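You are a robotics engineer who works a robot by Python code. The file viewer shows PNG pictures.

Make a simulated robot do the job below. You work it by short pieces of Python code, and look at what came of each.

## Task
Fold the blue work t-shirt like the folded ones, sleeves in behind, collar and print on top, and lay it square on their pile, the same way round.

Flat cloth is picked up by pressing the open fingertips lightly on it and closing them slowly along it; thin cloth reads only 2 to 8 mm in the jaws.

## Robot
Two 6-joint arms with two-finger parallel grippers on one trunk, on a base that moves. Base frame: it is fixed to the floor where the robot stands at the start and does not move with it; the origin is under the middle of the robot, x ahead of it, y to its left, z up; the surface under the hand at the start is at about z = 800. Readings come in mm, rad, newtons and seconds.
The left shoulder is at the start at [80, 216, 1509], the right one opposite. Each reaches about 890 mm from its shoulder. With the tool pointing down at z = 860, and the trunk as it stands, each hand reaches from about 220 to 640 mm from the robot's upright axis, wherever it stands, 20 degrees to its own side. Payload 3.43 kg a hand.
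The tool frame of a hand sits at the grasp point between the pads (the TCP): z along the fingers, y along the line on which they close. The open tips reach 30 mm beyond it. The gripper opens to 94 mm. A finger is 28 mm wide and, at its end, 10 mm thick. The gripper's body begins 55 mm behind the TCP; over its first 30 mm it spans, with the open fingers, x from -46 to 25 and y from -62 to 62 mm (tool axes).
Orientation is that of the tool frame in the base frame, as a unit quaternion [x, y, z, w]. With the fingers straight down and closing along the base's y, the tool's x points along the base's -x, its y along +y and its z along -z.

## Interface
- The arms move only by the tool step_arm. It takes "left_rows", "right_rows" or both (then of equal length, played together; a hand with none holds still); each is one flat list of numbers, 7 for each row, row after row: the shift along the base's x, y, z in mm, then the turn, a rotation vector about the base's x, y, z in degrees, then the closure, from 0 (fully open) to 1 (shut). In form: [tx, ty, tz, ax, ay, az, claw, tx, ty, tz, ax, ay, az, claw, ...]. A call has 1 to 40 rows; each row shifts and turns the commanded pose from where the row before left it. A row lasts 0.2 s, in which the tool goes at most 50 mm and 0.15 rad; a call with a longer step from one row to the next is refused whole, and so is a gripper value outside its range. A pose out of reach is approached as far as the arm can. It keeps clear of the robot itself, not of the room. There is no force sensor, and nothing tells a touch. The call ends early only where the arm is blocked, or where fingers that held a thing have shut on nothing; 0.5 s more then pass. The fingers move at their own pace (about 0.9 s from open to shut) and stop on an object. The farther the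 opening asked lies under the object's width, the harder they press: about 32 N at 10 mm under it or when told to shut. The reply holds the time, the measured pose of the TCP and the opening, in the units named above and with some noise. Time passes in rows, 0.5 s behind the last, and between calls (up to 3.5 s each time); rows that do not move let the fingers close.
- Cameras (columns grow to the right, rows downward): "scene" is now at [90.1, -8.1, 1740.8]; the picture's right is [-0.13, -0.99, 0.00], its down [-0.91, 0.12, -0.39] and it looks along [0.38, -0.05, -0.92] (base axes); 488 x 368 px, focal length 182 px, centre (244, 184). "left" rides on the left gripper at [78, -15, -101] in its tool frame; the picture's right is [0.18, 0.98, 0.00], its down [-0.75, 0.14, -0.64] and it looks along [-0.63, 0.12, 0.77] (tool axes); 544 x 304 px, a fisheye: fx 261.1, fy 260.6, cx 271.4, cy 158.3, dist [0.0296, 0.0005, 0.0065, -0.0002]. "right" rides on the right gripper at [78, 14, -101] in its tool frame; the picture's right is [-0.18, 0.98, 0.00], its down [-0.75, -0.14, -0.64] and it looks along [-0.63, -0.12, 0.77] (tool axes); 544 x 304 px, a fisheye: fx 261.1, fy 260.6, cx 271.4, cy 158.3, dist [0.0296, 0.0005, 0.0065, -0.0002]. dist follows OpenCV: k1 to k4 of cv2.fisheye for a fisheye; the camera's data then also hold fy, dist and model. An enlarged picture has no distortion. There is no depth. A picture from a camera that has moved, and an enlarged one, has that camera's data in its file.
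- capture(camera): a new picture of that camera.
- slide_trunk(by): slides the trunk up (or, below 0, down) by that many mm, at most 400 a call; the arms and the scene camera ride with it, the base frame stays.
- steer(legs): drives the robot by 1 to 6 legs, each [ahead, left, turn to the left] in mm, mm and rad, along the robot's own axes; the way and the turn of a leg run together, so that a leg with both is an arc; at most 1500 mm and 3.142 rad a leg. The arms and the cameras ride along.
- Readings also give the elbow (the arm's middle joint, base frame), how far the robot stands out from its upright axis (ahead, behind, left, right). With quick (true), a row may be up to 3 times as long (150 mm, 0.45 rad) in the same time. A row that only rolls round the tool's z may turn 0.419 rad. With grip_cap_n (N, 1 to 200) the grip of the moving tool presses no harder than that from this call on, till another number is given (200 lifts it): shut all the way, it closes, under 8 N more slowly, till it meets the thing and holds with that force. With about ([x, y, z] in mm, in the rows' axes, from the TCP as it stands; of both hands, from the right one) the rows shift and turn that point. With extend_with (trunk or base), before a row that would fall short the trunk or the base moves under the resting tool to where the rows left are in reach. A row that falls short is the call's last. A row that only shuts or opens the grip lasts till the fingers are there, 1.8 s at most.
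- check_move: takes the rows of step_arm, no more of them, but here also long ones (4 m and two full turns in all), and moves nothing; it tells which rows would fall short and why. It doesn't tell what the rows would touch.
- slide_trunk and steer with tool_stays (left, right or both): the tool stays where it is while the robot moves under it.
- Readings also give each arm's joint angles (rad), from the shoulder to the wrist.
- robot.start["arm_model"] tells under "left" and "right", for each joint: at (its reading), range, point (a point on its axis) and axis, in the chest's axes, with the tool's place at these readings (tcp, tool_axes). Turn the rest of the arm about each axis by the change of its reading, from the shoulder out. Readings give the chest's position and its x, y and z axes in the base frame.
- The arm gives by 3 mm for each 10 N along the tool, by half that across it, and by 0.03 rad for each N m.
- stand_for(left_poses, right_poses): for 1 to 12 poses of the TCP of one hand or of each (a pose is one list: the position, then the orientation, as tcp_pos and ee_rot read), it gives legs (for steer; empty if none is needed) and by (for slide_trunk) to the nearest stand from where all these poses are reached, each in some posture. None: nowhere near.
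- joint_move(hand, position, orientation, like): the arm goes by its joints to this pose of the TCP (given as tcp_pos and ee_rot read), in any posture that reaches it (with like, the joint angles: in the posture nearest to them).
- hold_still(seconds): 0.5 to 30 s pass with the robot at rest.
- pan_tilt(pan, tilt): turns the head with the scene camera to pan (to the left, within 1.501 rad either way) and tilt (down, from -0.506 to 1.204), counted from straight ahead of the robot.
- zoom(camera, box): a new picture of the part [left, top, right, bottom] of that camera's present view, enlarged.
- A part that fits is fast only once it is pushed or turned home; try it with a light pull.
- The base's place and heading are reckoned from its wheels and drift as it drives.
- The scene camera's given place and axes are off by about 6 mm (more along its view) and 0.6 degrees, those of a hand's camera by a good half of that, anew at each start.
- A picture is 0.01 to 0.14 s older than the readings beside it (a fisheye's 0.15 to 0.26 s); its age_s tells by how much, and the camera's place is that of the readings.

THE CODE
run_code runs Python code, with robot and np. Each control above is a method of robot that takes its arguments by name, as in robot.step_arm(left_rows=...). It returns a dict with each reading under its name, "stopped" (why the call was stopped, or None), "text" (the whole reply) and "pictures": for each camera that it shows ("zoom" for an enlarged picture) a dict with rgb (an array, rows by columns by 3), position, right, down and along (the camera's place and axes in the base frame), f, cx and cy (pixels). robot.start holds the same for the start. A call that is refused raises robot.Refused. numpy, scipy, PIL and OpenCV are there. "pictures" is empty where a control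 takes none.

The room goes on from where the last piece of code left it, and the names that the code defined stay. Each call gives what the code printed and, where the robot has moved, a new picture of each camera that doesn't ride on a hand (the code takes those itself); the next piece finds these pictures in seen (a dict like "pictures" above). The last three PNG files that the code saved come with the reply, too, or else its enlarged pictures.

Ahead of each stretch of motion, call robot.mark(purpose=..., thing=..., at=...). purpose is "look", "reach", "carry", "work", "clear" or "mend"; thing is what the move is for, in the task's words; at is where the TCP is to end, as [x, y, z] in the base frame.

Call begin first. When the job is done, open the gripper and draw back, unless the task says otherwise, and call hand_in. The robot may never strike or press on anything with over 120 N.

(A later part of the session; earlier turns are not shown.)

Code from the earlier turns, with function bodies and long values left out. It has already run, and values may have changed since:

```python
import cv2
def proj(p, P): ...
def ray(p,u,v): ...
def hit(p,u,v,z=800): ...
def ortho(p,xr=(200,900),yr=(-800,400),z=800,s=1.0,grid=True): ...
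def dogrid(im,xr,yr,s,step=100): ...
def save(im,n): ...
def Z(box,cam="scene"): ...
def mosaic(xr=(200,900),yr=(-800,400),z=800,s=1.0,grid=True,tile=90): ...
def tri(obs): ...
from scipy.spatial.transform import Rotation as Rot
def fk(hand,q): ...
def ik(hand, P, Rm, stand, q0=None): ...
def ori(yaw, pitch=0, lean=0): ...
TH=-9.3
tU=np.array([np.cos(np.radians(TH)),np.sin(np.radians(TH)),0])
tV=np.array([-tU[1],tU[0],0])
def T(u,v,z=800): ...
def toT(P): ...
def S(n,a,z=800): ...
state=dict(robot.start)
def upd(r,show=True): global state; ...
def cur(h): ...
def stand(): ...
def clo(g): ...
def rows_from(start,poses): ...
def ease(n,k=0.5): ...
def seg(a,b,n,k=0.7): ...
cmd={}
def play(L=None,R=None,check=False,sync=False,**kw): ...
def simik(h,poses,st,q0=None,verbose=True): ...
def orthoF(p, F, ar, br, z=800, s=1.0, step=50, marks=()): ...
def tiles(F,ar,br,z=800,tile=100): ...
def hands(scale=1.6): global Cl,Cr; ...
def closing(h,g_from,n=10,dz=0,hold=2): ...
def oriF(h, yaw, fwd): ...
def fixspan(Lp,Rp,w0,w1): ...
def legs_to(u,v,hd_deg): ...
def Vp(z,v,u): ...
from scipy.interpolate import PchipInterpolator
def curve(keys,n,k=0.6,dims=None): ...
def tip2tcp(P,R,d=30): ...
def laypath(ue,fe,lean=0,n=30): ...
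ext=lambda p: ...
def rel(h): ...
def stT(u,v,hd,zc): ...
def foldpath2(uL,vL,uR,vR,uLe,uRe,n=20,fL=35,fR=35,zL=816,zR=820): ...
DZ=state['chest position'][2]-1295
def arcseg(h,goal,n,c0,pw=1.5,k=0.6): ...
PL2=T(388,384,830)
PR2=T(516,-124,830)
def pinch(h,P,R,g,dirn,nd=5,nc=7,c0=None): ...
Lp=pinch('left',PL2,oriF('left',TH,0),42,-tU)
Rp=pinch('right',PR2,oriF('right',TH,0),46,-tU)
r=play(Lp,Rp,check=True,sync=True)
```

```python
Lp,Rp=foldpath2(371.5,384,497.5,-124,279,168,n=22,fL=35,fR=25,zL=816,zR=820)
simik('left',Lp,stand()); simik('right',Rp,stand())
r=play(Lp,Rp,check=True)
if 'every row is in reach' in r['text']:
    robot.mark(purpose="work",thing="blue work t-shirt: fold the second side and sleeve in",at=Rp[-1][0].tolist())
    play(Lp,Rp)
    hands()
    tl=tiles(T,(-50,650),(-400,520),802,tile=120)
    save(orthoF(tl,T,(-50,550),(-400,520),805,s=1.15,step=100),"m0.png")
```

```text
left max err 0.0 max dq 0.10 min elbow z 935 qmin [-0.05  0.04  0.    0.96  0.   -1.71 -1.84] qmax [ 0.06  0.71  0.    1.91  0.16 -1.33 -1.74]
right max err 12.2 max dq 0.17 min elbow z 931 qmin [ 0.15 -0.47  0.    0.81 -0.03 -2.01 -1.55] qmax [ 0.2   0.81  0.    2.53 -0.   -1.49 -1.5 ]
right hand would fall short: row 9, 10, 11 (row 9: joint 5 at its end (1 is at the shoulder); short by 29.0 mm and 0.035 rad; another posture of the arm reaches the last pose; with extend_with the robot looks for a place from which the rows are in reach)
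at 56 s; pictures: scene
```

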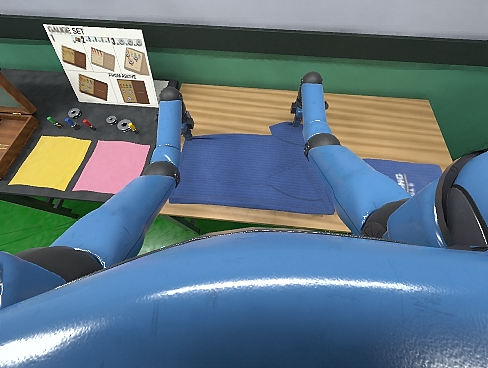

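```python
def foldpath2(uL,vL,uR,vR,uLe,uRe,n=22,zL=816,zR=820):
    Lp=[];Rp=[]
    for s in ease(n,0.6):
        th=np.pi*s
        for out,h,ua,v,ue,fk_,ze,kz in ((Lp,'left',uL,vL,uLe,([0,.1,.6,1],[0,2,30,35]),zL,1.0),(Rp,'right',uR,vR,uRe,([0,.08,.42,.7,1],[0,4,30,28,24]),zR,0.85)):
            c=(ua+ue)/2; r=(ua-ue)/2
            u=c+r*np.cos(th); z=803+(ze-803)*s+kz*r*np.sin(th)
            f=float(PchipInterpolator(*fk_)(s)); R=oriF(h,TH,f)
            out.append((tip2tcp(T(u,v,z),R),R,1))
    return Lp,Rp
Lp,Rp=foldpath2(371.5,384,497.5,-124,279,168)
simik('left',Lp,stand()); simik('right',Rp,stand())
r=play(Lp,Rp,check=True)
if 'every row is in reach' in r['text']:
    robot.mark(purpose="work",thing="blue work t-shirt: fold the second side and sleeve in",at=Rp[-1][0].tolist())
    play(Lp,Rp)
    hands()
    tl=tiles(T,(-50,650),(-400,520),802,tile=120)
    save(orthoF(tl,T,(-50,550),(-400,520),805,s=1.15,step=100),"m0.png")
```

```text
left max err 0.0 max dq 0.11 min elbow z 935 qmin [-0.05  0.04  0.    0.97  0.   -1.73 -1.84] qmax [ 0.06  0.71  0.    1.9   0.16 -1.33 -1.74]
right max err 0.0 max dq 0.18 min elbow z 931 qmin [ 0.15 -0.46  0.    0.84 -0.03 -1.93 -1.55] qmax [ 0.2   0.79  0.    2.54 -0.   -1.52 -1.5 ]
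every row is in reach
t 60.7 stopped None
  left [549.7 299.7 840.4] uv [262.  384.6] gap 5.0 q [0.052, 0.037, 0.0, 1.887, 0.162, -1.337, -1.845]
  right [ 361.9 -185.1  846.6] uv [ 155.1 -124.2] gap 4.0 q [0.162, -0.473, 0.0, 2.407, -0.03, -1.515, -1.515]
  base [6.9, 55.3, 0.062] chest z 1295.1
at 61 s; pictures: scene, hands.png, m0.png
```

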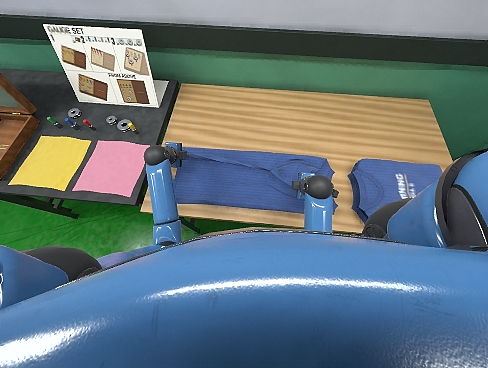

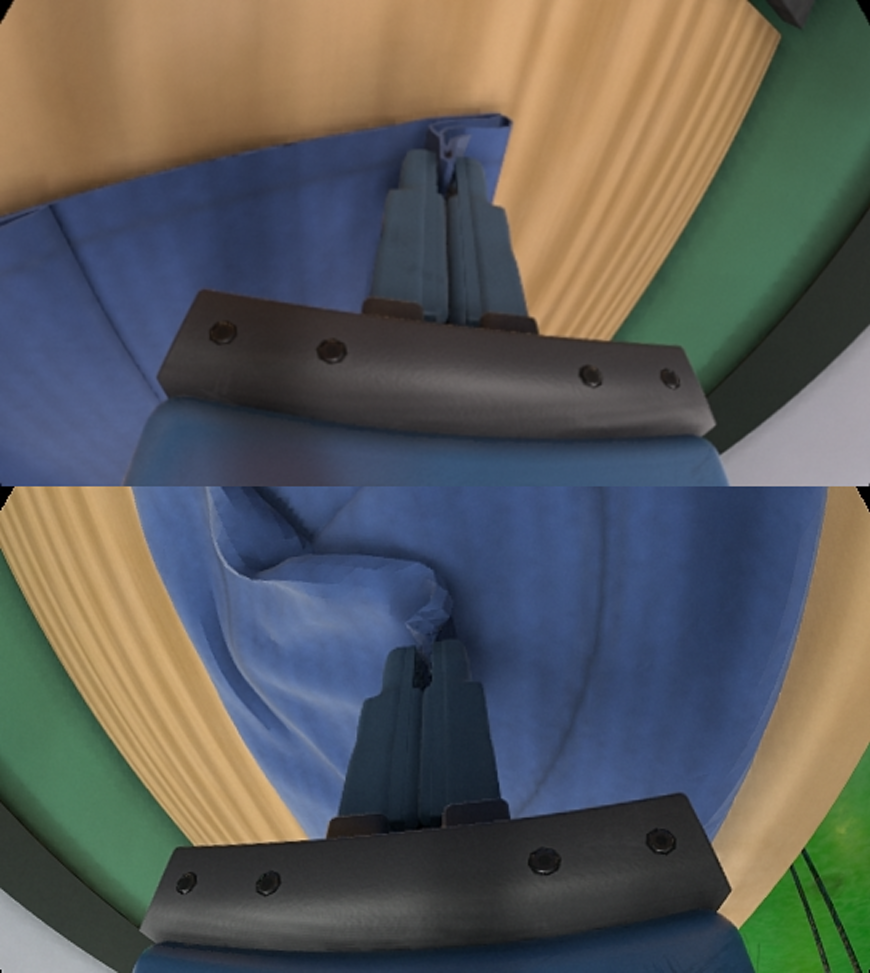

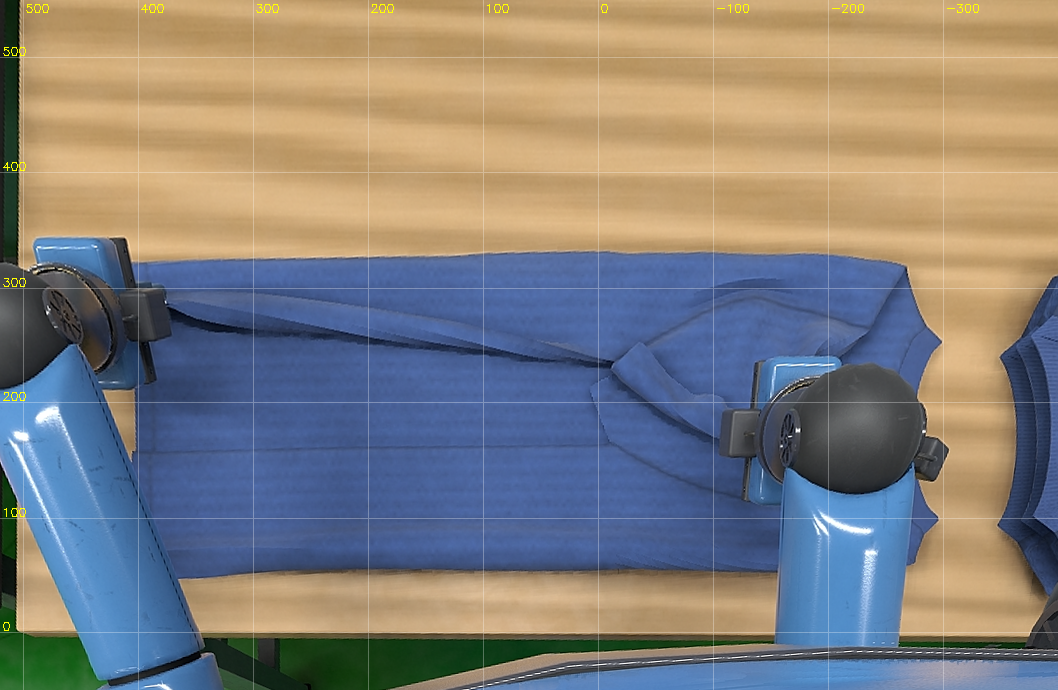

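```python
def sweep(h,v,keys):
    out=[]
    for uf,g,f,zlow in keys:
        R=oriF(h,TH,f); s,c=np.sin(np.radians(f)),np.cos(np.radians(f))
        zc=zlow+(g/2+10)*s; uc=uf-g/2*c
        out.append((tip2tcp(T(uc,v,zc),R),R,clo(g)))
    return out
Lp=sweep('left',384,[(281,16,33,809),(281,26,27,810),(278,32,20,811),(271,34,13,811),(261,34,7,812),(249,34,4,812),(236,34,3,813),(224,34,3,819),(216,38,3,838),(214,44,3,868),(214,48,3,890)])
Rp=sweep('right',-124,[(170,16,23,815),(170,26,20,816),(167,32,16,816),(160,34,12,816),(150,34,9,817),(139,34,8,817),(128,34,8,818),(118,34,8,824),(114,38,10,843),(124,44,14,872),(145,48,18,892)])
simik('left',Lp,stand()); simik('right',Rp,stand())
r=play(Lp,Rp,check=True)
if 'every row is in reach' in r['text']:
    robot.mark(purpose="clear",thing="blue work t-shirt, second fold",at=Rp[-1][0].tolist())
    play(Lp,Rp)
    hands()
    tl=tiles(T,(-50,450),(-400,520),802,tile=100)
    save(orthoF(tl,T,(-50,450),(-400,520),805,s=1.3,step=100),"m0.png")
```

```text
left max err 36.7 max dq 0.14 min elbow z 935 qmin [ 0.01  0.05  0.    1.73  0.01 -2.01 -1.83] qmax [ 0.05  0.25  0.    2.06  0.15 -1.39 -1.79]
right max err 31.9 max dq 0.10 min elbow z 939 qmin [ 0.14 -0.47  0.    2.4  -0.03 -2.01 -1.51] qmax [ 0.16 -0.32  0.    2.57 -0.01 -1.55 -1.5 ]
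left hand would fall short: row 9, 10, 11 (row 9: joint 5 at its end (1 is at the shoulder); short by 12.0 mm and 0.0 rad; the last pose is in reach with the trunk moved by 100.0 mm; with extend_with the robot looks for a place from which the rows are in reach)
right hand would fall short: row 10, 11 (row 10: joint 3 at its end (1 is at the shoulder); short by 31.0 mm and 0.07 rad; the last pose is in reach with the trunk moved by 50.0 mm; with extend_with the robot looks for a place from which the rows are in reach)
at 61 s; pictures: scene
```

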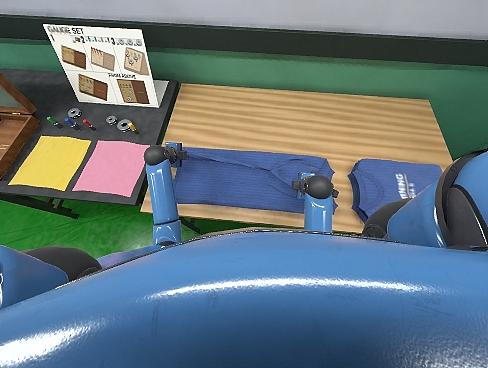

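```python
Lp,Rp=Lp[:8],Rp[:8]
r=play(Lp,Rp,check=True)
if 'every row is in reach' in r['text']:
    robot.mark(purpose="clear",thing="blue work t-shirt, second fold",at=(Rp[-1][0]+[0,0,100]).tolist())
    play(Lp,Rp)
    upd(robot.slide_trunk(by=100)); cmd.clear()
    hands()
    tl=tiles(T,(-50,450),(-400,520),802,tile=100)
    save(orthoF(tl,T,(-50,450),(-400,520),805,s=1.3,step=100),"m0.png")
```

```text
every row is in reach
t 62.8 stopped None
  left [493.3 308.8 850.2] uv [204.9 384.5] gap 35.3 q [0.021, 0.199, 0.0, 1.833, 0.019, -1.983, -1.813]
  right [ 304.4 -175.5  857.2] uv [  96.8 -124. ] gap 34.6 q [0.164, -0.456, 0.0, 2.484, -0.009, -1.892, -1.515]
  base [6.9, 55.3, 0.062] chest z 1295.1
t 64.7 stopped None
  left [493.9 308.8 949.2] uv [205.5 384.6] gap 35.3 q [0.021, 0.199, 0.0, 1.829, 0.019, -1.981, -1.813]
  right [ 304.4 -175.5  956.3] uv [  96.8 -124. ] gap 34.6 q [0.164, -0.456, 0.0, 2.482, -0.009, -1.892, -1.515]
  base [6.9, 55.3, 0.062] chest z 1394.7
at 65 s; pictures: scene, hands.png, m0.png
```

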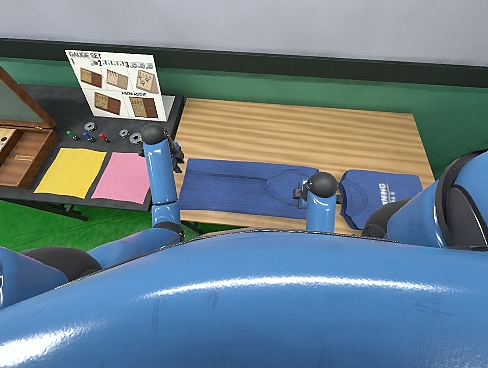

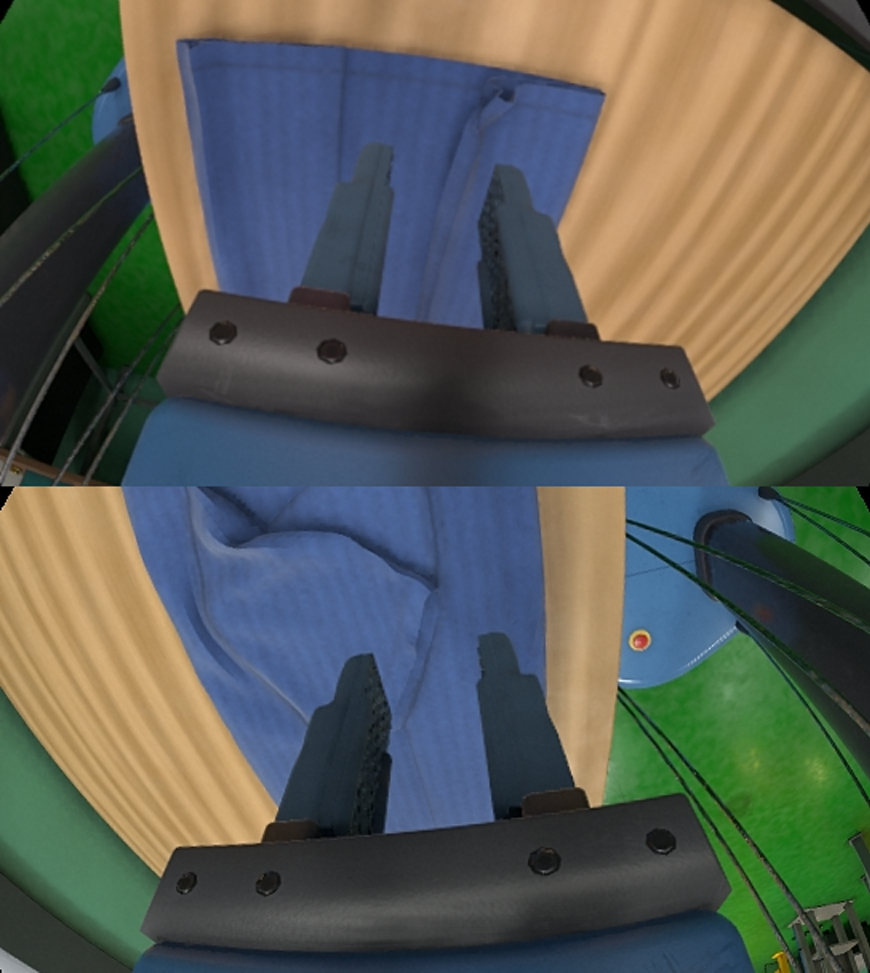

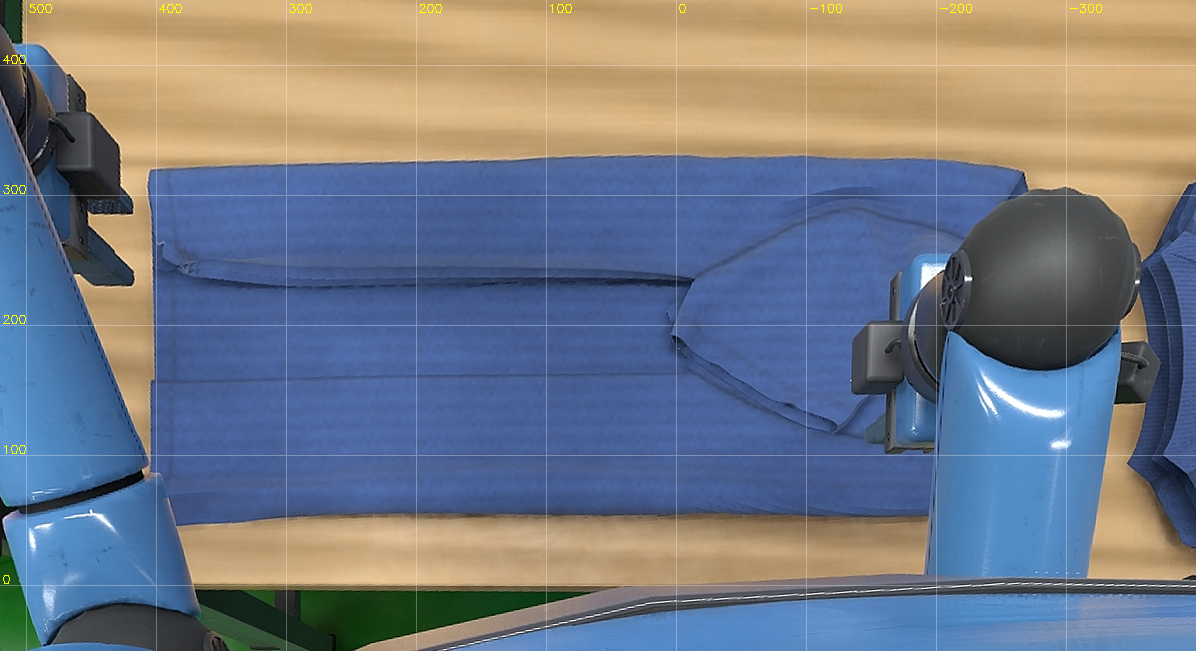

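```python
print(state['stands out'], state['robot x, y, heading'])
def caps(h,q,st):
    Rb=Rot.from_euler('z',st[2]).as_matrix(); o=np.array([st[0],st[1],st[3]])
    tcp,R,pts=fk(h,q); W=lambda p:Rb@p+o
    Rw=Rb@R; t=W(tcp)
    return [(W(pts[1]),W(pts[3]),62),(W(pts[3]),W(pts[4]),55),(W(pts[4]),W(pts[5]),46),(W(pts[5]),t-85*Rw[:,2],50),(t-70*Rw[:,2]-35*Rw[:,1]-10*Rw[:,0],t-70*Rw[:,2]+35*Rw[:,1]-10*Rw[:,0],38),(t-105*Rw[:,2]+40*Rw[:,0],t-105*Rw[:,2]+80*Rw[:,0],28)]
ss=np.linspace(0,1,9)[:,None]
def clear(qL,qR,st):
    best=1e9
    for a,b,r in caps('left',qL,st):
        Pa=a+ss*(b-a)
        for c,d,r2 in caps_R:
            Pb=c+ss*(d-c); best=min(best,np.linalg.norm(Pa[:,None]-Pb[None],axis=2).min()-r-r2)
    return best
def aik(h,P,Rm,st):
    # quick seed by geometry, then refine
    Rb=Rot.from_euler('z',st[2]).as_matrix(); w=Rb.T@(np.asarray(P)-205*Rm[:,2]-np.array([st[0],st[1],st[3]]))
    sg=1 if h=='left' else -1; d=w-np.array([79.6,sg*215.7,0]); yaw=np.arctan2(d[1],d[0])
    Rl=Rb.T@Rm; ty=np.arctan2(-Rl[1,0],-Rl[0,0])
    q0=[sg*yaw,0.3,0,1.4,0,-1.6,np.clip((ty-yaw+np.pi)%(2*np.pi)-np.pi,-2.9,2.9)]
    return ik(h,P,Rm,st,q0)
def test(PL,RL,PR,RR,st):
    global caps_R
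    qL,eL,elL=aik('left',PL,RL,st); qR,eR,elR=aik('right',PR,RR,st)
    caps_R=caps('right',qR,st)
    return max(eL,eR),clear(qL,qR,st),qL,qR,elL,elR
def oriV(t,yaw=0):
    # closing along the table's v; fingers tilted toward +v by t
    return Rot.from_rotvec(tU*np.radians(t)).as_matrix()@ori(TH+yaw)
print(oriV(30)[:,2]@tV)
def both(v,z,t,st,uF=284,uN=81,far='left'):
    R=oriV(t); PF=tip2tcp(T(uF,v,z),R); PN=tip2tcp(T(uN,v,z),R)
    return test(PF,R,PN,R,st) if far=='left' else test(PN,R,PF,R,st)
for ub,hd,zc in [(-345,0,1395),(-345,0,1330),(-345,-15,1395),(-345,-30,1395),(-260,-15,1395),(-260,-30,1395),(-260,-30,1500)]:
    for (z,t) in [(803,0),(1030,0),(1030,30),(820,30)]:
        st=stT(ub,0,hd,zc); row=[]
        for v in range(100,-451,-50):
            e,c,*_=both(v,z,t,st); row.append('%4d'%c if e<1 else '   x')
        print(ub,hd,zc,z,t,' '.join(row))
```

```text
[550.0, 350.0, 370.0, 360.0] [6.9, 55.3, 0.062]
0.49999999999999994
-345 0 1395 803 0  -43  -20    x    x    x    x    x    x    x    x    x    x
-345 0 1395 1030 0    x    x    x    x    x    x    x    x    x    x    x    x
-345 0 1395 1030 30    x    x    x    x    x    x    x    x    x    x    x    x
-345 0 1395 820 30    x    x    x    x    x    x    x    x    x    x    x    x
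-345 0 1330 803 0  -59  -42  -25   -4    x    x    x    x    x    x    x    x
-345 0 1330 1030 0    x    x    x    x    x    x    x    x    x    x    x    x
-345 0 1330 1030 30    x    x    x    x    x    x    x    x    x    x    x    x
-345 0 1330 820 30  -16    x    x    x    x    x    x    x    x    x    x    x
-345 -15 1395 803 0  -65  -46  -26   -6   16    x    x    x    x    x    x    x
-345 -15 1395 1030 0    x    x    x    x    x    x    x    x    x    x    x    x
-345 -15 1395 1030 30    x    x    x    x    x    x    x    x    x    x    x    x
-345 -15 1395 820 30  -16    6    x    x    x    x    x    x    x    x    x    x
-345 -30 1395 803 0  -79  -58  -37  -18    0   17   33    x    x    x    x    x
-345 -30 1395 1030 0    x    x    x    x    x    x    x    x    x    x    x    x
-345 -30 1395 1030 30    x    x    x    x    x    x    x    x    x    x    x    x
-345 -30 1395 820 30  -37  -17    3   24    x    x    x    x    x    x    x    x
-260 -15 1395 803 0  -59  -36  -15    4   20   33   45    x    x    x    x    x
-260 -15 1395 1030 0    x    x    x    x    x    x    x    x    x    x    x    x
-260 -15 1395 1030 30    x    x    x    x    x    x    x    x    x    x    x    x
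-260 -15 1395 820 30  -21    0   19   37    x    x    x    x    x    x    x    x
-260 -30 1395 803 0  -76  -50  -24   -2   17   31   44   45   45    x    x    x
-260 -30 1395 1030 0    x    x    x    x    x    x    x    x    x    x    x    x
-260 -30 1395 1030 30    x    x    x    x    x    x    x    x    x    x    x    x
-260 -30 1395 820 30  -35  -13    6   25   43   45    x    x    x    x    x    x
-260 -30 1500 803 0  -51  -33  -11    9   28   44   44    x    x    x    x    x
-260 -30 1500 1030 0    x    x    x    x    x    x    x    x    x    x    x    x
-260 -30 1500 1030 30    x    x    x    x    x    x    x    x    x    x    x    x
-260 -30 1500 820 30    1   21   38   45    x    x    x    x    x    x    x    x
at 65 s; pictures: none, as the robot has not moved
```

```python
def oriVF(t,f=0,yaw=0):
    return Rot.from_rotvec(tU*np.radians(t)).as_matrix()@Rot.from_rotvec(-tV*np.radians(f)).as_matrix()@ori(TH+yaw)
def cfg(v,z,tL,tR,st,fL=0,fR=0,uF=284,uN=81,far='right'):
    RL=oriVF(tL,fL); RR=oriVF(tR,fR); uL,uR=(uN,uF) if far=='right' else (uF,uN)
    return test(tip2tcp(T(uL,v,z),RL),RL,tip2tcp(T(uR,v,z),RR),RR,st)
for (ub,vb,hd,zc) in [(-232,60,13,1395),(-232,100,13,1395),(-232,100,20,1395),(-232,140,13,1395),(-232,140,13,1350),(-270,140,20,1395)]:
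    st=stT(ub,vb,hd,zc); print('stand',ub,vb,hd,zc)
    e,c,qL,qR,*_=cfg(370,803,0,0,st); print('  pinch',round(e,1),round(c),qL.round(2),qR.round(2))
    for v,z in [(260,930),(160,1000),(76,1030),(-10,1000),(-110,920),(-197,820)]:
        best=[]
        for f in [0,20,40]:
            for tL in [0,-20,-40,-60]:
                for tR in [0,20,40,60]:
                    e,c,*_=cfg(v,z,tL,tR,st,f,f)
                    if e<1 and c>15: best.append((f,tL,tR,round(c)))
            if best: break
        print('  ',v,z,best[:6])
```

```text
stand -232 60 13 1395
  pinch 34.4 28 [ 0.05 -0.17  0.    1.87 -0.   -1.71 -0.28] [-0.68  0.94  0.    0.22  0.   -1.05  0.91]
   260 930 [(20, 0, 0, 39), (20, 0, 20, 41), (20, 0, 40, 46), (20, 0, 60, 61), (20, -20, 0, 41), (20, -20, 20, 46)]
   160 1000 [(0, -60, 20, 102), (0, -60, 40, 128), (0, -60, 60, 152)]
   76 1030 [(0, -40, 40, 102), (0, -40, 60, 128), (0, -60, 40, 128), (0, -60, 60, 152)]
   -10 1000 [(0, -40, 60, 112), (0, -60, 60, 138)]
   -110 920 [(0, -40, 40, 27), (0, -40, 60, 45), (0, -60, 40, 61), (0, -60, 60, 75)]
   -197 820 [(0, -20, 60, 22), (0, -40, 20, 15), (0, -40, 40, 33), (0, -40, 60, 67), (0, -60, 0, 32), (0, -60, 20, 47)]
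stand -232 100 13 1395
  pinch 13.9 37 [-0.08 -0.19  0.    1.9   0.   -1.7  -0.15] [-0.64  0.93  0.    0.22  0.   -1.1   0.87]
   260 930 [(20, 0, 0, 28), (20, 0, 20, 41), (20, 0, 40, 46), (20, 0, 60, 61), (20, -20, 0, 41), (20, -20, 20, 46)]
   160 1000 [(0, -40, 40, 102), (0, -40, 60, 128), (0, -60, 40, 128), (0, -60, 60, 152)]
   76 1030 [(0, -40, 60, 128), (0, -60, 60, 152)]
   -10 1000 [(0, -20, 60, 58), (0, -40, 60, 86), (0, -60, 60, 111)]
   -110 920 [(20, -60, 40, 21), (20, -60, 60, 30)]
   -197 820 [(0, -20, 60, 26), (0, -40, 40, 30), (0, -40, 60, 79), (0, -60, 0, 29), (0, -60, 20, 41), (0, -60, 40, 64)]
stand -232 100 20 1395
  pinch 0.0 45 [-0.22 -0.12  0.    1.82  0.   -1.71 -0.13] [-0.53  0.8   0.    0.46  0.   -1.26  0.88]
   260 930 [(0, -40, 0, 58), (0, -40, 20, 77), (0, -40, 40, 102), (0, -40, 60, 128), (0, -60, 0, 77), (0, -60, 20, 102)]
   160 1000 [(0, -40, 40, 102), (0, -40, 60, 128), (0, -60, 40, 128), (0, -60, 60, 152)]
   76 1030 [(0, -40, 60, 128), (0, -60, 60, 152)]
   -10 1000 [(20, -20, 40, 18), (20, -20, 60, 20), (20, -40, 20, 18), (20, -40, 40, 46), (20, -40, 60, 47), (20, -60, 20, 45)]
   -110 920 []
   -197 820 [(0, -40, 40, 23), (0, -40, 60, 68), (0, -60, 0, 25), (0, -60, 20, 34), (0, -60, 40, 55), (0, -60, 60, 103)]
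stand -232 140 13 1395
  pinch 0.0 45 [-0.22 -0.2   0.    1.9   0.   -1.7  -0.01] [-0.6   0.78  0.    0.51  0.   -1.29  0.83]
   260 930 [(0, -20, 0, 49), (0, -20, 20, 58), (0, -20, 40, 77), (0, -20, 60, 102), (0, -40, 0, 58), (0, -40, 20, 77)]
   160 1000 [(0, -40, 40, 102), (0, -40, 60, 128), (0, -60, 40, 128), (0, -60, 60, 152)]
   76 1030 [(0, -40, 60, 119), (0, -60, 60, 143)]
   -10 1000 [(20, -40, 40, 31), (20, -40, 60, 35), (20, -60, 20, 33), (20, -60, 40, 54), (20, -60, 60, 58)]
   -110 920 []
   -197 820 [(0, -40, 40, 33), (0, -60, 0, 30), (0, -60, 20, 39), (0, -60, 40, 66)]
stand -232 140 13 1350
  pinch 0.0 45 [-0.22 -0.19  0.    2.03  0.   -1.85 -0.01] [-0.6   0.69  0.    0.81  0.   -1.51  0.83]
   260 930 [(0, -60, 20, 102), (0, -60, 40, 128), (0, -60, 60, 152)]
   160 1000 [(0, -60, 40, 128), (0, -60, 60, 152)]
   76 1030 [(0, -40, 60, 118), (0, -60, 60, 143)]
   -10 1000 [(20, -40, 40, 32), (20, -40, 60, 36), (20, -60, 40, 56), (20, -60, 60, 60)]
   -110 920 []
   -197 820 [(0, -40, 60, 44), (0, -60, 40, 33), (0, -60, 60, 79)]
stand -270 140 20 1395
  pinch 0.0 45 [-0.35 -0.02  0.    1.72  0.   -1.7  -0.  ] [-0.44  0.76  0.    0.53  0.   -1.3   0.79]
   260 930 [(0, -20, 0, 41), (0, -20, 20, 58), (0, -20, 40, 77), (0, -20, 60, 102), (0, -40, 0, 58), (0, -40, 20, 77)]
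   160 1000 [(0, -40, 40, 102), (0, -40, 60, 128), (0, -60, 40, 128), (0, -60, 60, 152)]
   76 1030 [(0, -40, 60, 110), (0, -60, 60, 134)]
   -10 1000 [(20, -40, 40, 21), (20, -40, 60, 27), (20, -60, 20, 25), (20, -60, 40, 44), (20, -60, 60, 51)]
   -110 920 [(20, -60, 60, 17)]
   -197 820 [(0, -40, 40, 43), (0, -60, 0, 34), (0, -60, 20, 45), (0, -60, 40, 76)]
at 65 s; pictures: none, as the robot has not moved
```

```python
def scan(st,pts,far,uF,uN,tLs,tRs,fs=(0,20,40),cmin=15,k=5):
    for v,z in pts:
        best=[]
        for f in fs:
            for tL in tLs:
                for tR in tRs:
                    e,c,*_=cfg(v,z,tL,tR,st,f,f,uF,uN,far)
                    if e<1 and c>cmin: best.append((f,tL,tR,round(c)))
            if best: break
        print('  ',v,z,best[:k])
pts=[(-345,1215),(-460,1100),(-580,980),(-695,865)]
for far,(ub,vb,hd,zc) in [('right',(-260,-480,0,1508)),('right',(-260,-440,-20,1508)),('right',(-300,-440,-20,1450)),('left',(-260,-440,-20,1508)),('left',(-260,-400,-30,1508)),('left',(-260,-440,-30,1450)),('left',(-260,-340,-35,1450))]:
    print(far,ub,vb,hd,zc)
    scan(stT(ub,vb,hd,zc),pts,far,268,62,[20,0,-20,-40,-60],[0,20,40,60])
```

```text
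right -260 -480 0 1508
   -345 1215 []
   -460 1100 [(0, -40, 20, 80), (0, -40, 40, 104), (0, -40, 60, 130), (0, -60, 20, 104), (0, -60, 40, 130)]
   -580 980 [(0, 0, 40, 25), (0, 0, 60, 43), (0, -20, 20, 28), (0, -20, 40, 54), (0, -20, 60, 76)]
   -695 865 [(0, -20, 20, 24), (0, -20, 40, 67), (0, -40, 0, 61), (0, -40, 20, 80), (0, -40, 40, 104)]
right -260 -440 -20 1508
   -345 1215 []
   -460 1100 [(0, -40, 0, 32), (0, -40, 20, 76), (0, -40, 40, 104), (0, -40, 60, 130), (0, -60, 0, 69)]
   -580 980 [(0, 0, 40, 22), (0, 0, 60, 51), (0, -20, 20, 36), (0, -20, 40, 62), (0, -20, 60, 95)]
   -695 865 [(0, -20, 20, 60), (0, -40, 0, 61), (0, -40, 20, 80), (0, -60, 0, 80), (0, -60, 20, 104)]
right -300 -440 -20 1450
   -345 1215 []
   -460 1100 [(0, -60, 0, 61), (0, -60, 20, 104), (0, -60, 40, 130), (0, -60, 60, 154)]
   -580 980 [(0, -20, 20, 24), (0, -20, 40, 54), (0, -20, 60, 86), (0, -40, 0, 26), (0, -40, 20, 56)]
   -695 865 [(0, -20, 20, 42), (0, -40, 0, 61), (0, -40, 20, 80), (0, -60, 0, 80), (0, -60, 20, 104)]
left -260 -440 -20 1508
   -345 1215 [(20, -60, 40, 67), (20, -60, 60, 90)]
   -460 1100 [(0, -40, 40, 104), (0, -40, 60, 130), (0, -60, 40, 130), (0, -60, 60, 154)]
   -580 980 [(0, 20, 20, 46), (0, 20, 40, 54), (0, 20, 60, 61), (0, 0, 0, 36), (0, 0, 20, 54)]
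   -695 865 [(0, -20, 0, 54), (0, -20, 20, 61), (0, -20, 40, 80), (0, -20, 60, 104), (0, -40, 0, 61)]
left -260 -400 -30 1508
   -345 1215 [(20, -60, 40, 72), (20, -60, 60, 94)]
   -460 1100 [(0, -40, 40, 104), (0, -40, 60, 130), (0, -60, 40, 130), (0, -60, 60, 154)]
   -580 980 [(0, 20, 20, 48), (0, 20, 40, 54), (0, 20, 60, 61), (0, 0, 0, 45), (0, 0, 20, 54)]
   -695 865 [(0, -20, 0, 54), (0, -20, 20, 61), (0, -20, 40, 80), (0, -40, 0, 61), (0, -40, 20, 80)]
left -260 -440 -30 1450
   -345 1215 [(20, -60, 40, 38), (20, -60, 60, 62)]
   -460 1100 [(0, -60, 40, 130), (0, -60, 60, 154)]
   -580 980 [(0, 0, 20, 46), (0, 0, 40, 61), (0, 0, 60, 80), (0, -20, 20, 61), (0, -20, 40, 80)]
   -695 865 [(0, 0, 0, 48), (0, 0, 20, 54), (0, 0, 40, 61), (0, 0, 60, 80), (0, -20, 0, 54)]
left -260 -340 -35 1450
   -345 1215 [(20, -60, 60, 124)]
   -460 1100 [(20, -20, 20, 49), (20, -20, 40, 64), (20, -20, 60, 84), (20, -40, 20, 64), (20, -40, 40, 84)]
   -580 980 [(20, 20, 20, 30), (20, 20, 40, 44), (20, 20, 60, 49), (20, 0, 0, 42), (20, 0, 20, 44)]
   -695 865 [(0, -20, 0, 54), (0, -20, 20, 61), (0, -20, 40, 80), (0, -40, 0, 61), (0, -40, 20, 80)]
at 65 s; pictures: none, as the robot has not moved
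```

```python
pts=[(76,1030),(-10,1000),(-110,920),(-197,820)]
for (ub,vb,hd,zc) in [(-232,100,-5,1395),(-232,100,-20,1395),(-232,20,-5,1395),(-232,-60,0,1395),(-232,-140,5,1395)]:
    print('right far',ub,vb,hd,zc)
    scan(stT(ub,vb,hd,zc),pts,'right',284,81,[0,-20,-40,-60],[0,20,40,60])
print('step 4 pinch, left far')
for (ub,vb,hd,zc) in [(-232,100,-20,1395),(-232,150,-20,1395),(-232,200,-20,1395),(-260,200,-20,1395),(-260,200,-20,1450),(-260,240,-20,1395),(-260,240,-25,1450)]:
    st=stT(ub,vb,hd,zc)
    print(ub,vb,hd,zc,[(t,f,)+tuple(round(x) for x in cfg(55,805,t,t,st,0,f,295,88,'left')[:2]) for t in (0,-15) for f in (0,20)])
```

```text
right far -232 100 -5 1395
   76 1030 [(0, -40, 40, 102), (0, -40, 60, 128), (0, -60, 40, 128), (0, -60, 60, 152)]
   -10 1000 [(0, -40, 40, 79), (0, -40, 60, 109), (0, -60, 40, 110), (0, -60, 60, 137)]
   -110 920 [(0, -20, 60, 24), (0, -40, 40, 36), (0, -40, 60, 59), (0, -60, 20, 42), (0, -60, 40, 71)]
   -197 820 [(0, -20, 40, 16), (0, -40, 20, 33), (0, -40, 40, 59), (0, -60, 0, 46), (0, -60, 20, 64)]
right far -232 100 -20 1395
   76 1030 [(0, -60, 20, 102), (0, -60, 40, 128), (0, -60, 60, 152)]
   -10 1000 [(0, -40, 20, 41), (0, -40, 40, 84), (0, -40, 60, 115), (0, -60, 20, 76), (0, -60, 40, 116)]
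   -110 920 [(0, -20, 40, 19), (0, -20, 60, 46), (0, -40, 20, 22), (0, -40, 40, 54), (0, -40, 60, 82)]
   -197 820 [(0, -20, 40, 66), (0, -40, 0, 25), (0, -40, 20, 61), (0, -40, 40, 101), (0, -60, 0, 68)]
right far -232 20 -5 1395
   76 1030 [(0, -60, 20, 102), (0, -60, 40, 128), (0, -60, 60, 152)]
   -10 1000 [(0, -40, 40, 102), (0, -40, 60, 128), (0, -60, 40, 128), (0, -60, 60, 152)]
   -110 920 [(0, -20, 40, 35), (0, -20, 60, 60), (0, -40, 20, 38), (0, -40, 40, 72), (0, -40, 60, 96)]
   -197 820 [(0, -20, 40, 38), (0, -20, 60, 75), (0, -40, 0, 28), (0, -40, 20, 46), (0, -40, 40, 69)]
right far -232 -60 0 1395
   76 1030 [(20, -60, 0, 61), (20, -60, 20, 81), (20, -60, 40, 103), (20, -60, 60, 123)]
   -10 1000 [(0, -40, 20, 77), (0, -40, 40, 102), (0, -40, 60, 128), (0, -60, 20, 102), (0, -60, 40, 128)]
   -110 920 [(0, -20, 20, 32), (0, -20, 40, 68), (0, -20, 60, 95), (0, -40, 0, 28), (0, -40, 20, 69)]
   -197 820 [(0, 0, 60, 34), (0, -20, 20, 35), (0, -20, 40, 53), (0, -20, 60, 74), (0, -40, 0, 41)]
right far -232 -140 5 1395
   76 1030 [(40, -40, 0, 41), (40, -40, 20, 60), (40, -40, 40, 69), (40, -40, 60, 80), (40, -60, 0, 60)]
   -10 1000 [(20, -40, 0, 46), (20, -40, 20, 61), (20, -40, 40, 81), (20, -40, 60, 103), (20, -60, 0, 61)]
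   -110 920 [(0, -20, 0, 21), (0, -20, 20, 58), (0, -20, 40, 77), (0, -20, 60, 102), (0, -40, 0, 57)]
   -197 820 [(0, 0, 40, 47), (0, 0, 60, 67), (0, -20, 0, 34), (0, -20, 20, 58), (0, -20, 40, 77)]
step 4 pinch, left far
-232 100 -20 1395 [(0, 0, 0, 5), (0, 20, 0, 38), (-15, 0, 0, -19), (-15, 20, 0, 11)]
-232 150 -20 1395 [(0, 0, 0, 24), (0, 20, 0, 60), (-15, 0, 0, 2), (-15, 20, 0, 38)]
-232 200 -20 1395 [(0, 0, 0, 38), (0, 20, 0, 79), (-15, 0, 0, 21), (-15, 20, 0, 61)]
-260 200 -20 1395 [(0, 0, 0, 32), (0, 20, 0, 74), (-15, 0, 0, 14), (-15, 20, 0, 54)]
-260 200 -20 1450 [(0, 0, 0, 40), (0, 20, 0, 88), (-15, 0, 0, 20), (-15, 20, 0, 65)]
-260 240 -20 1395 [(0, 0, 0, 43), (0, 20, 0, 90), (-15, 0, 0, 27), (-15, 20, 0, 71)]
-260 240 -25 1450 [(0, 0, 0, 49), (0, 20, 0, 90), (-15, 0, 0, 31), (-15, 20, 0, 78)]
at 65 s; pictures: none, as the robot has not moved
```

```python
pb=Z([370,0,544,180],"right"); pa=Z([0,0,150,200],"left")
def B(a,b,z):
    x,y,h=state['robot x, y, heading']; return np.array([x+a*np.cos(h)-b*np.sin(h),y+a*np.sin(h)+b*np.cos(h),z])
ims=[]
for z in (200,320):
    ims.append(np.hstack([orthoF([Cr,pb],B,(-450,350),(-450,450),z,s=0.7,step=100),orthoF([Cl,pa],B,(-450,350),(-450,450),z,s=0.7,step=100)]))
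save(np.vstack(ims),"h.png")
pleg=Z([150,205,240,272]); save(cv2.resize(pleg['rgb'],None,fx=2,fy=2,interpolation=cv2.INTER_CUBIC),"z1.png")
save(np.hstack([pa['rgb'],pb['rgb']]),"z2.png")
```

```text
at 65 s; pictures: h.png, z1.png, z2.png
```

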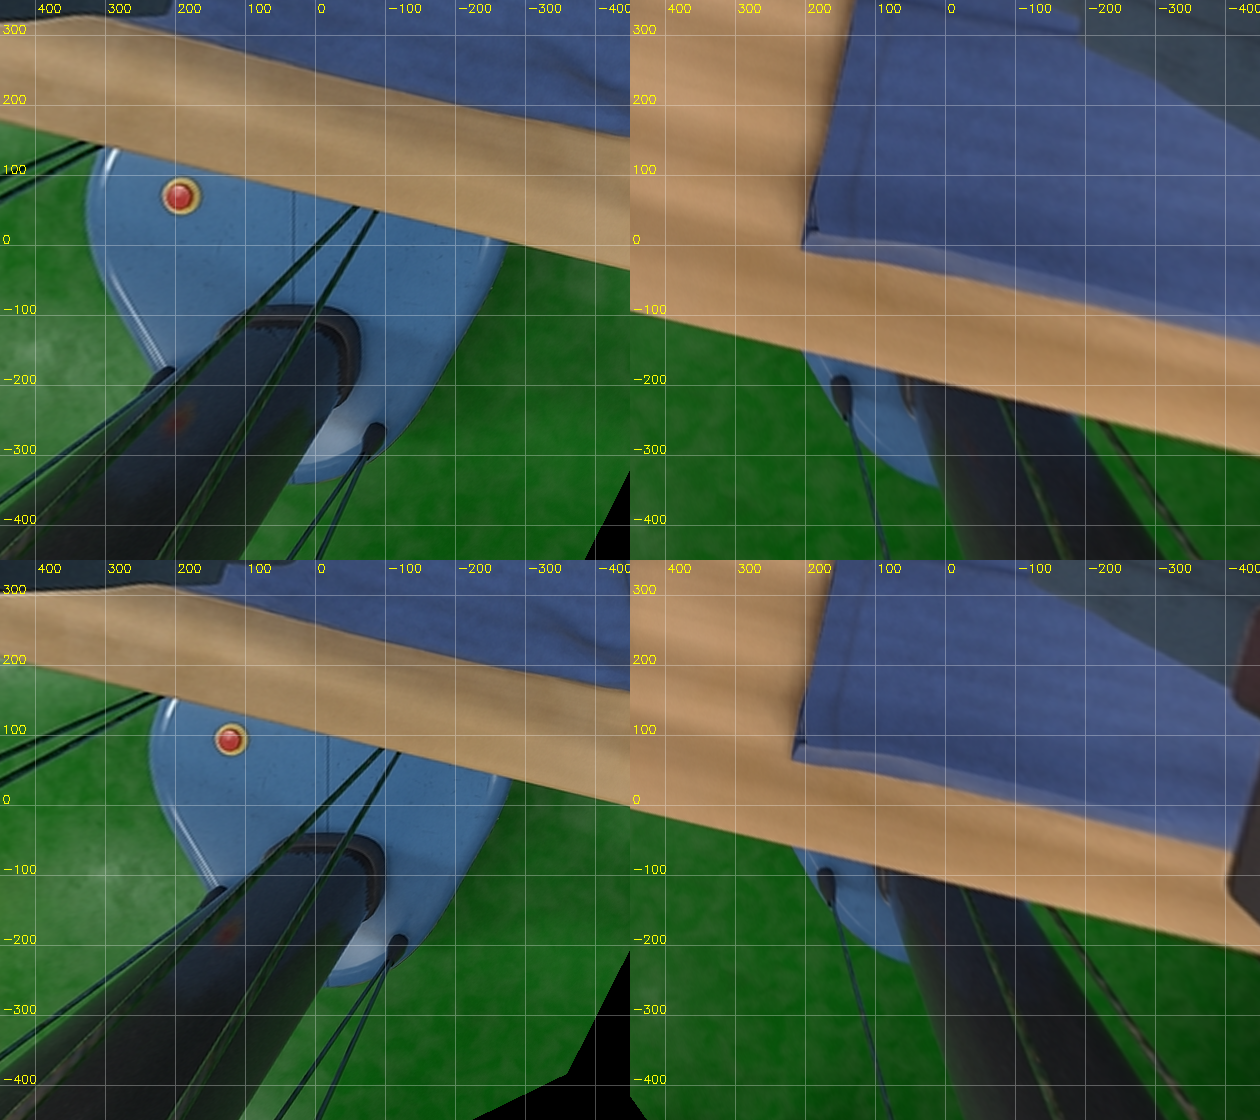

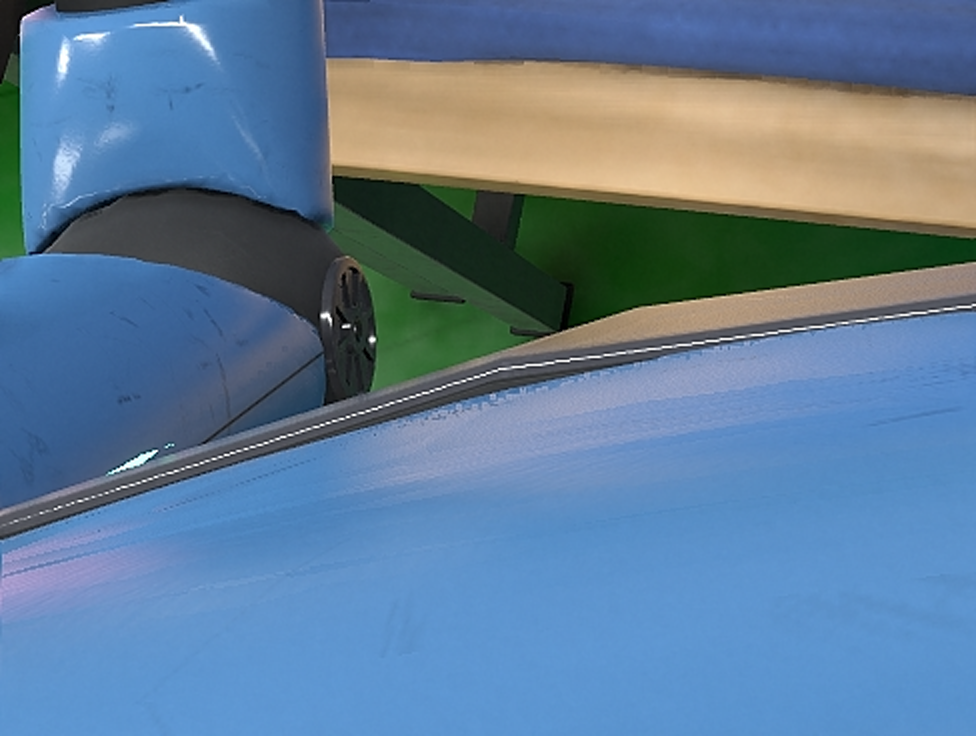

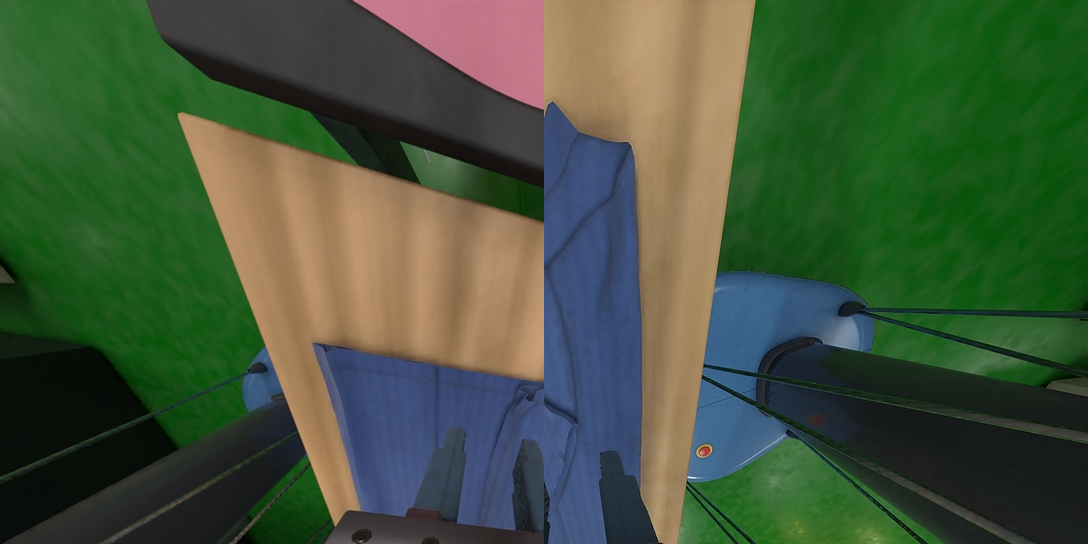

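```python
print(toT(hit(pleg,565/2,310/2,0)))
def simboth(Lp,Rp,st,qL=None,qR=None):
    global caps_R
    oL=simik('left',Lp,st,qL); oR=simik('right',Rp,st,qR); cs=[]
    for a,b in zip(oL,oR):
        caps_R=caps('right',b[0],st); cs.append(round(clear(a[0],b[0],st)))
    print('clear',cs); return oL,oR
PL3=T(80,368,880); PR3=T(284,368,880)
robot.mark(purpose="reach",thing="blue work t-shirt, both hem corners",at=PL3.tolist())
upd(robot.steer(legs=legs_to(-232,130,TH+17))); cmd.clear()
Lp=seg((*cur('left'),clo(35)),(PL3,oriVF(0),clo(50)),14,0.7); Lp+= [Lp[-1]]*2
Rp=seg((*cur('right'),clo(35)),(PR3,oriVF(0),clo(50)),16,0.7)
simboth(Lp,Rp,stand())
r=play(Lp,Rp,check=True,sync=True)
```

```text
[ 42.97748719 453.28199656]
t 66.3 stopped None
  left [488.1 419.8 948.3] uv [181.8 493.2] gap 35.3 q [0.019, 0.199, 0.0, 1.829, 0.016, -1.983, -1.812]
  right [335.  -76.9 957.3] uv [111.  -21.8] gap 34.6 q [0.162, -0.456, 0.0, 2.484, -0.01, -1.892, -1.515]
  base [23.5, 128.7, 0.132] chest z 1394.7
left max err 0.0 max dq 0.18 min elbow z 1031 qmin [-0.27 -0.15  0.    1.83 -0.01 -1.98 -1.77] qmax [ 0.03  0.19  0.    2.01  0.02 -1.86 -0.03]
right max err 0.0 max dq 0.20 min elbow z 1031 qmin [-0.55 -0.43  0.    0.92 -0.08 -1.96 -1.39] qmax [ 0.07  0.64  0.    2.46  0.   -1.56  0.84]
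clear [307, 307, 307, 282, 255, 205, 156, 113, 81, 65, 68, 45, 39, 39, 42, 46]
every row is in reach
at 66 s; pictures: scene
```

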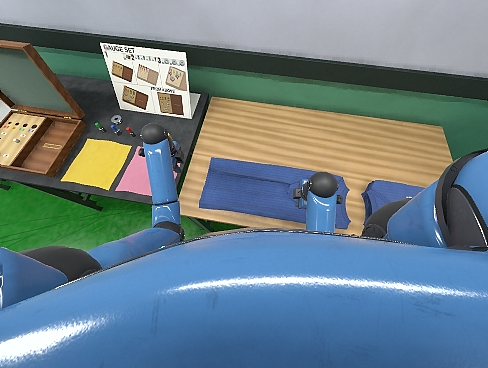

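```python
play(Lp,Rp,sync=True)
hands()
a=orthoF(Cl,T,(20,200),(270,450),806,s=3,marks=[cur('left')[0]]); b=orthoF(Cr,T,(190,370),(270,450),806,s=3,marks=[cur('right')[0]])
save(np.hstack([a,b]),"h.png")
tl=tiles(T,(-50,450),(-400,520),802,tile=100)
save(orthoF(tl,T,(-50,450),(-400,520),805,s=1.3,step=100),"m0.png")
```

```text
t 70.1 stopped None
  left [367.3 310.3 881.2] uv [ 80.3 365.6] gap 50.0 q [-0.286, -0.147, 0.0, 2.007, 0.0, -1.868, -0.012]
  right [567.8 277.3 879.2] uv [283.5 365.4] gap 49.3 q [-0.541, 0.62, 0.0, 0.953, -0.005, -1.567, 0.841]
  base [23.5, 128.7, 0.132] chest z 1394.7
at 70 s; pictures: scene, hands.png, h.png, m0.png
```

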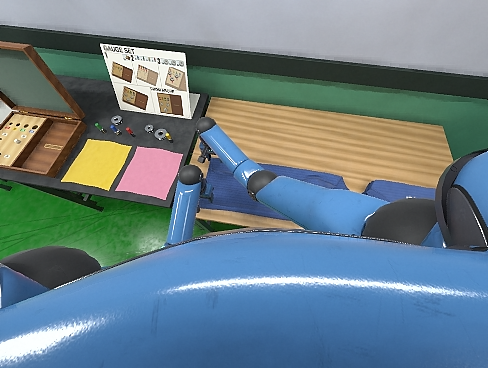

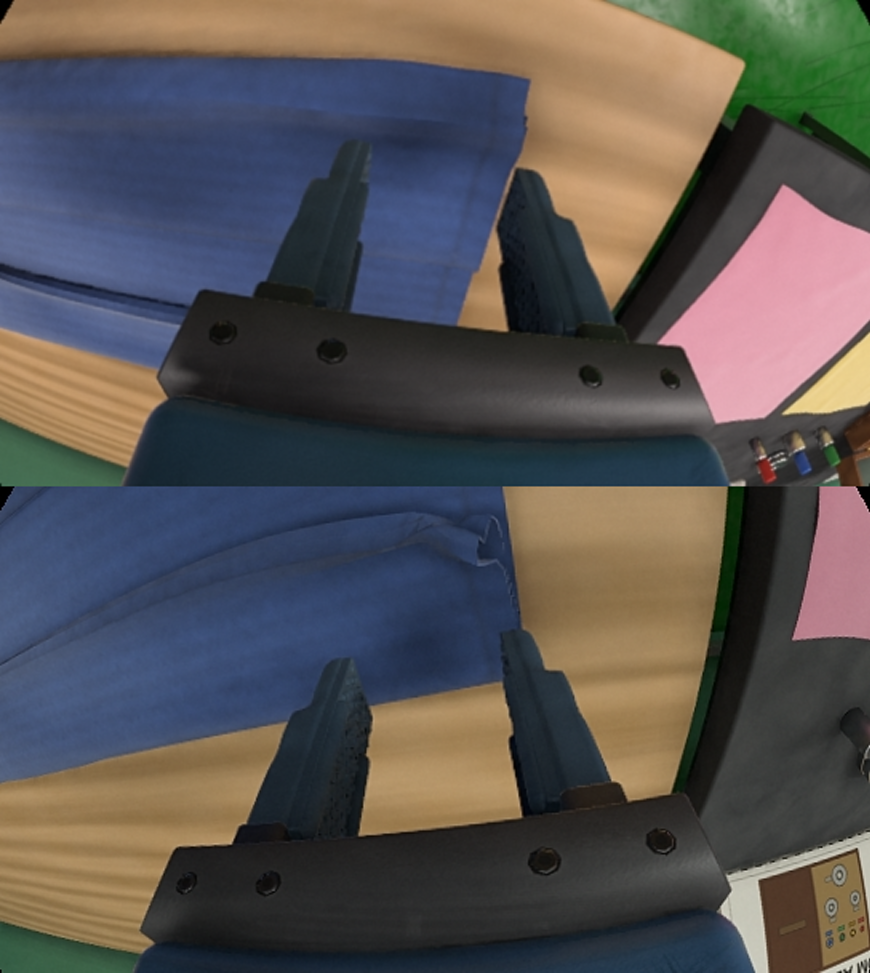

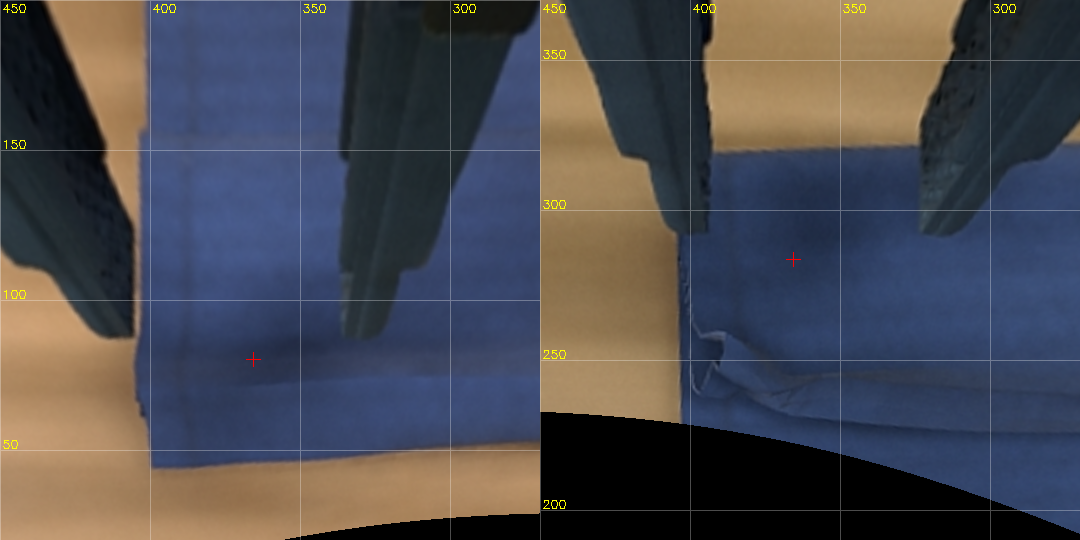

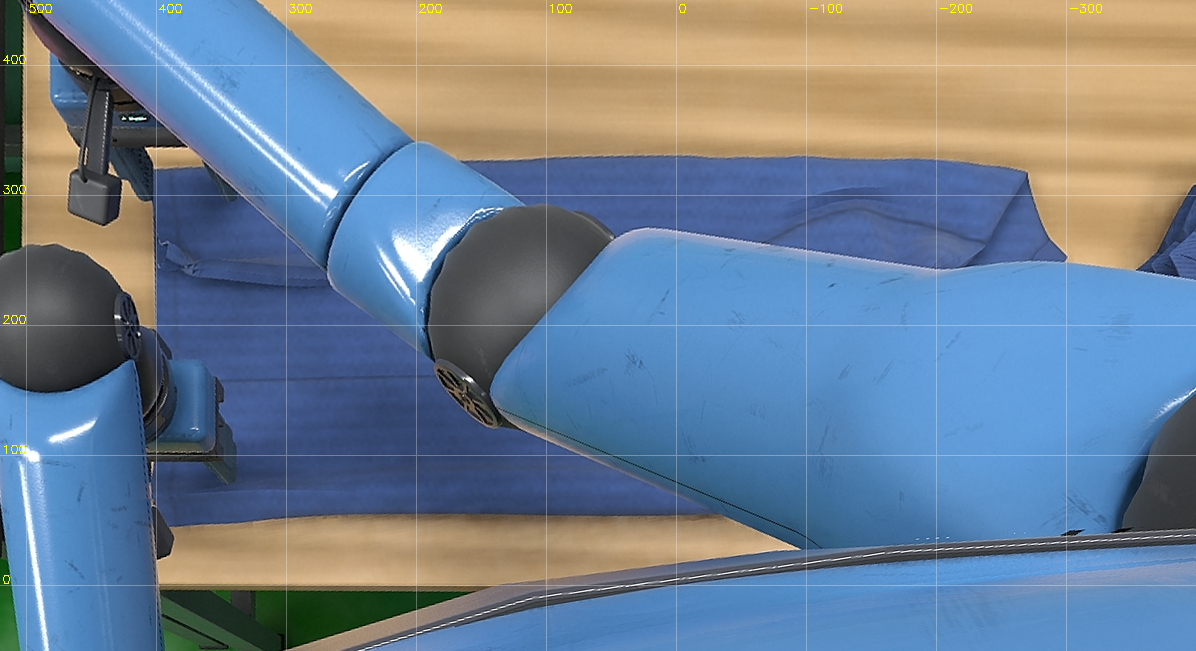

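```python
PL3=T(79,364,832); PR3=T(287,364,832)
Lp=pinch('left',PL3,oriVF(0),50,-tV,nc=8); Rp=pinch('right',PR3,oriVF(0),50,-tV,nc=8)
r=play(Lp,Rp,check=True,sync=True)
if 'every row is in reach' in r['text']:
    play(Lp,Rp,sync=True)
    hands()
    pa=Z([210,20,350,160],"left"); pb=Z([190,20,330,160],"right")
    save(np.hstack([pa['rgb'],pb['rgb']]),"z1.png")
    tl=tiles(T,(-50,450),(-400,520),802,tile=100)
    save(orthoF(tl,T,(-50,450),(-400,520),805,s=1.3,step=100),"m0.png")
```

```text
every row is in reach
t 73.4 stopped None
  left [362.8 288.1 835.7] uv [ 79.5 342.9] gap 8.3 q [-0.368, -0.162, 0.0, 1.88, -0.007, -1.714, 0.075]
  right [567.9 255.8 835.4] uv [287.1 344.2] gap 8.3 q [-0.506, 0.595, 0.0, 0.852, 0.007, -1.442, 0.803]
  base [23.5, 128.7, 0.132] chest z 1394.7
at 74 s; pictures: scene, hands.png, z1.png, m0.png
```

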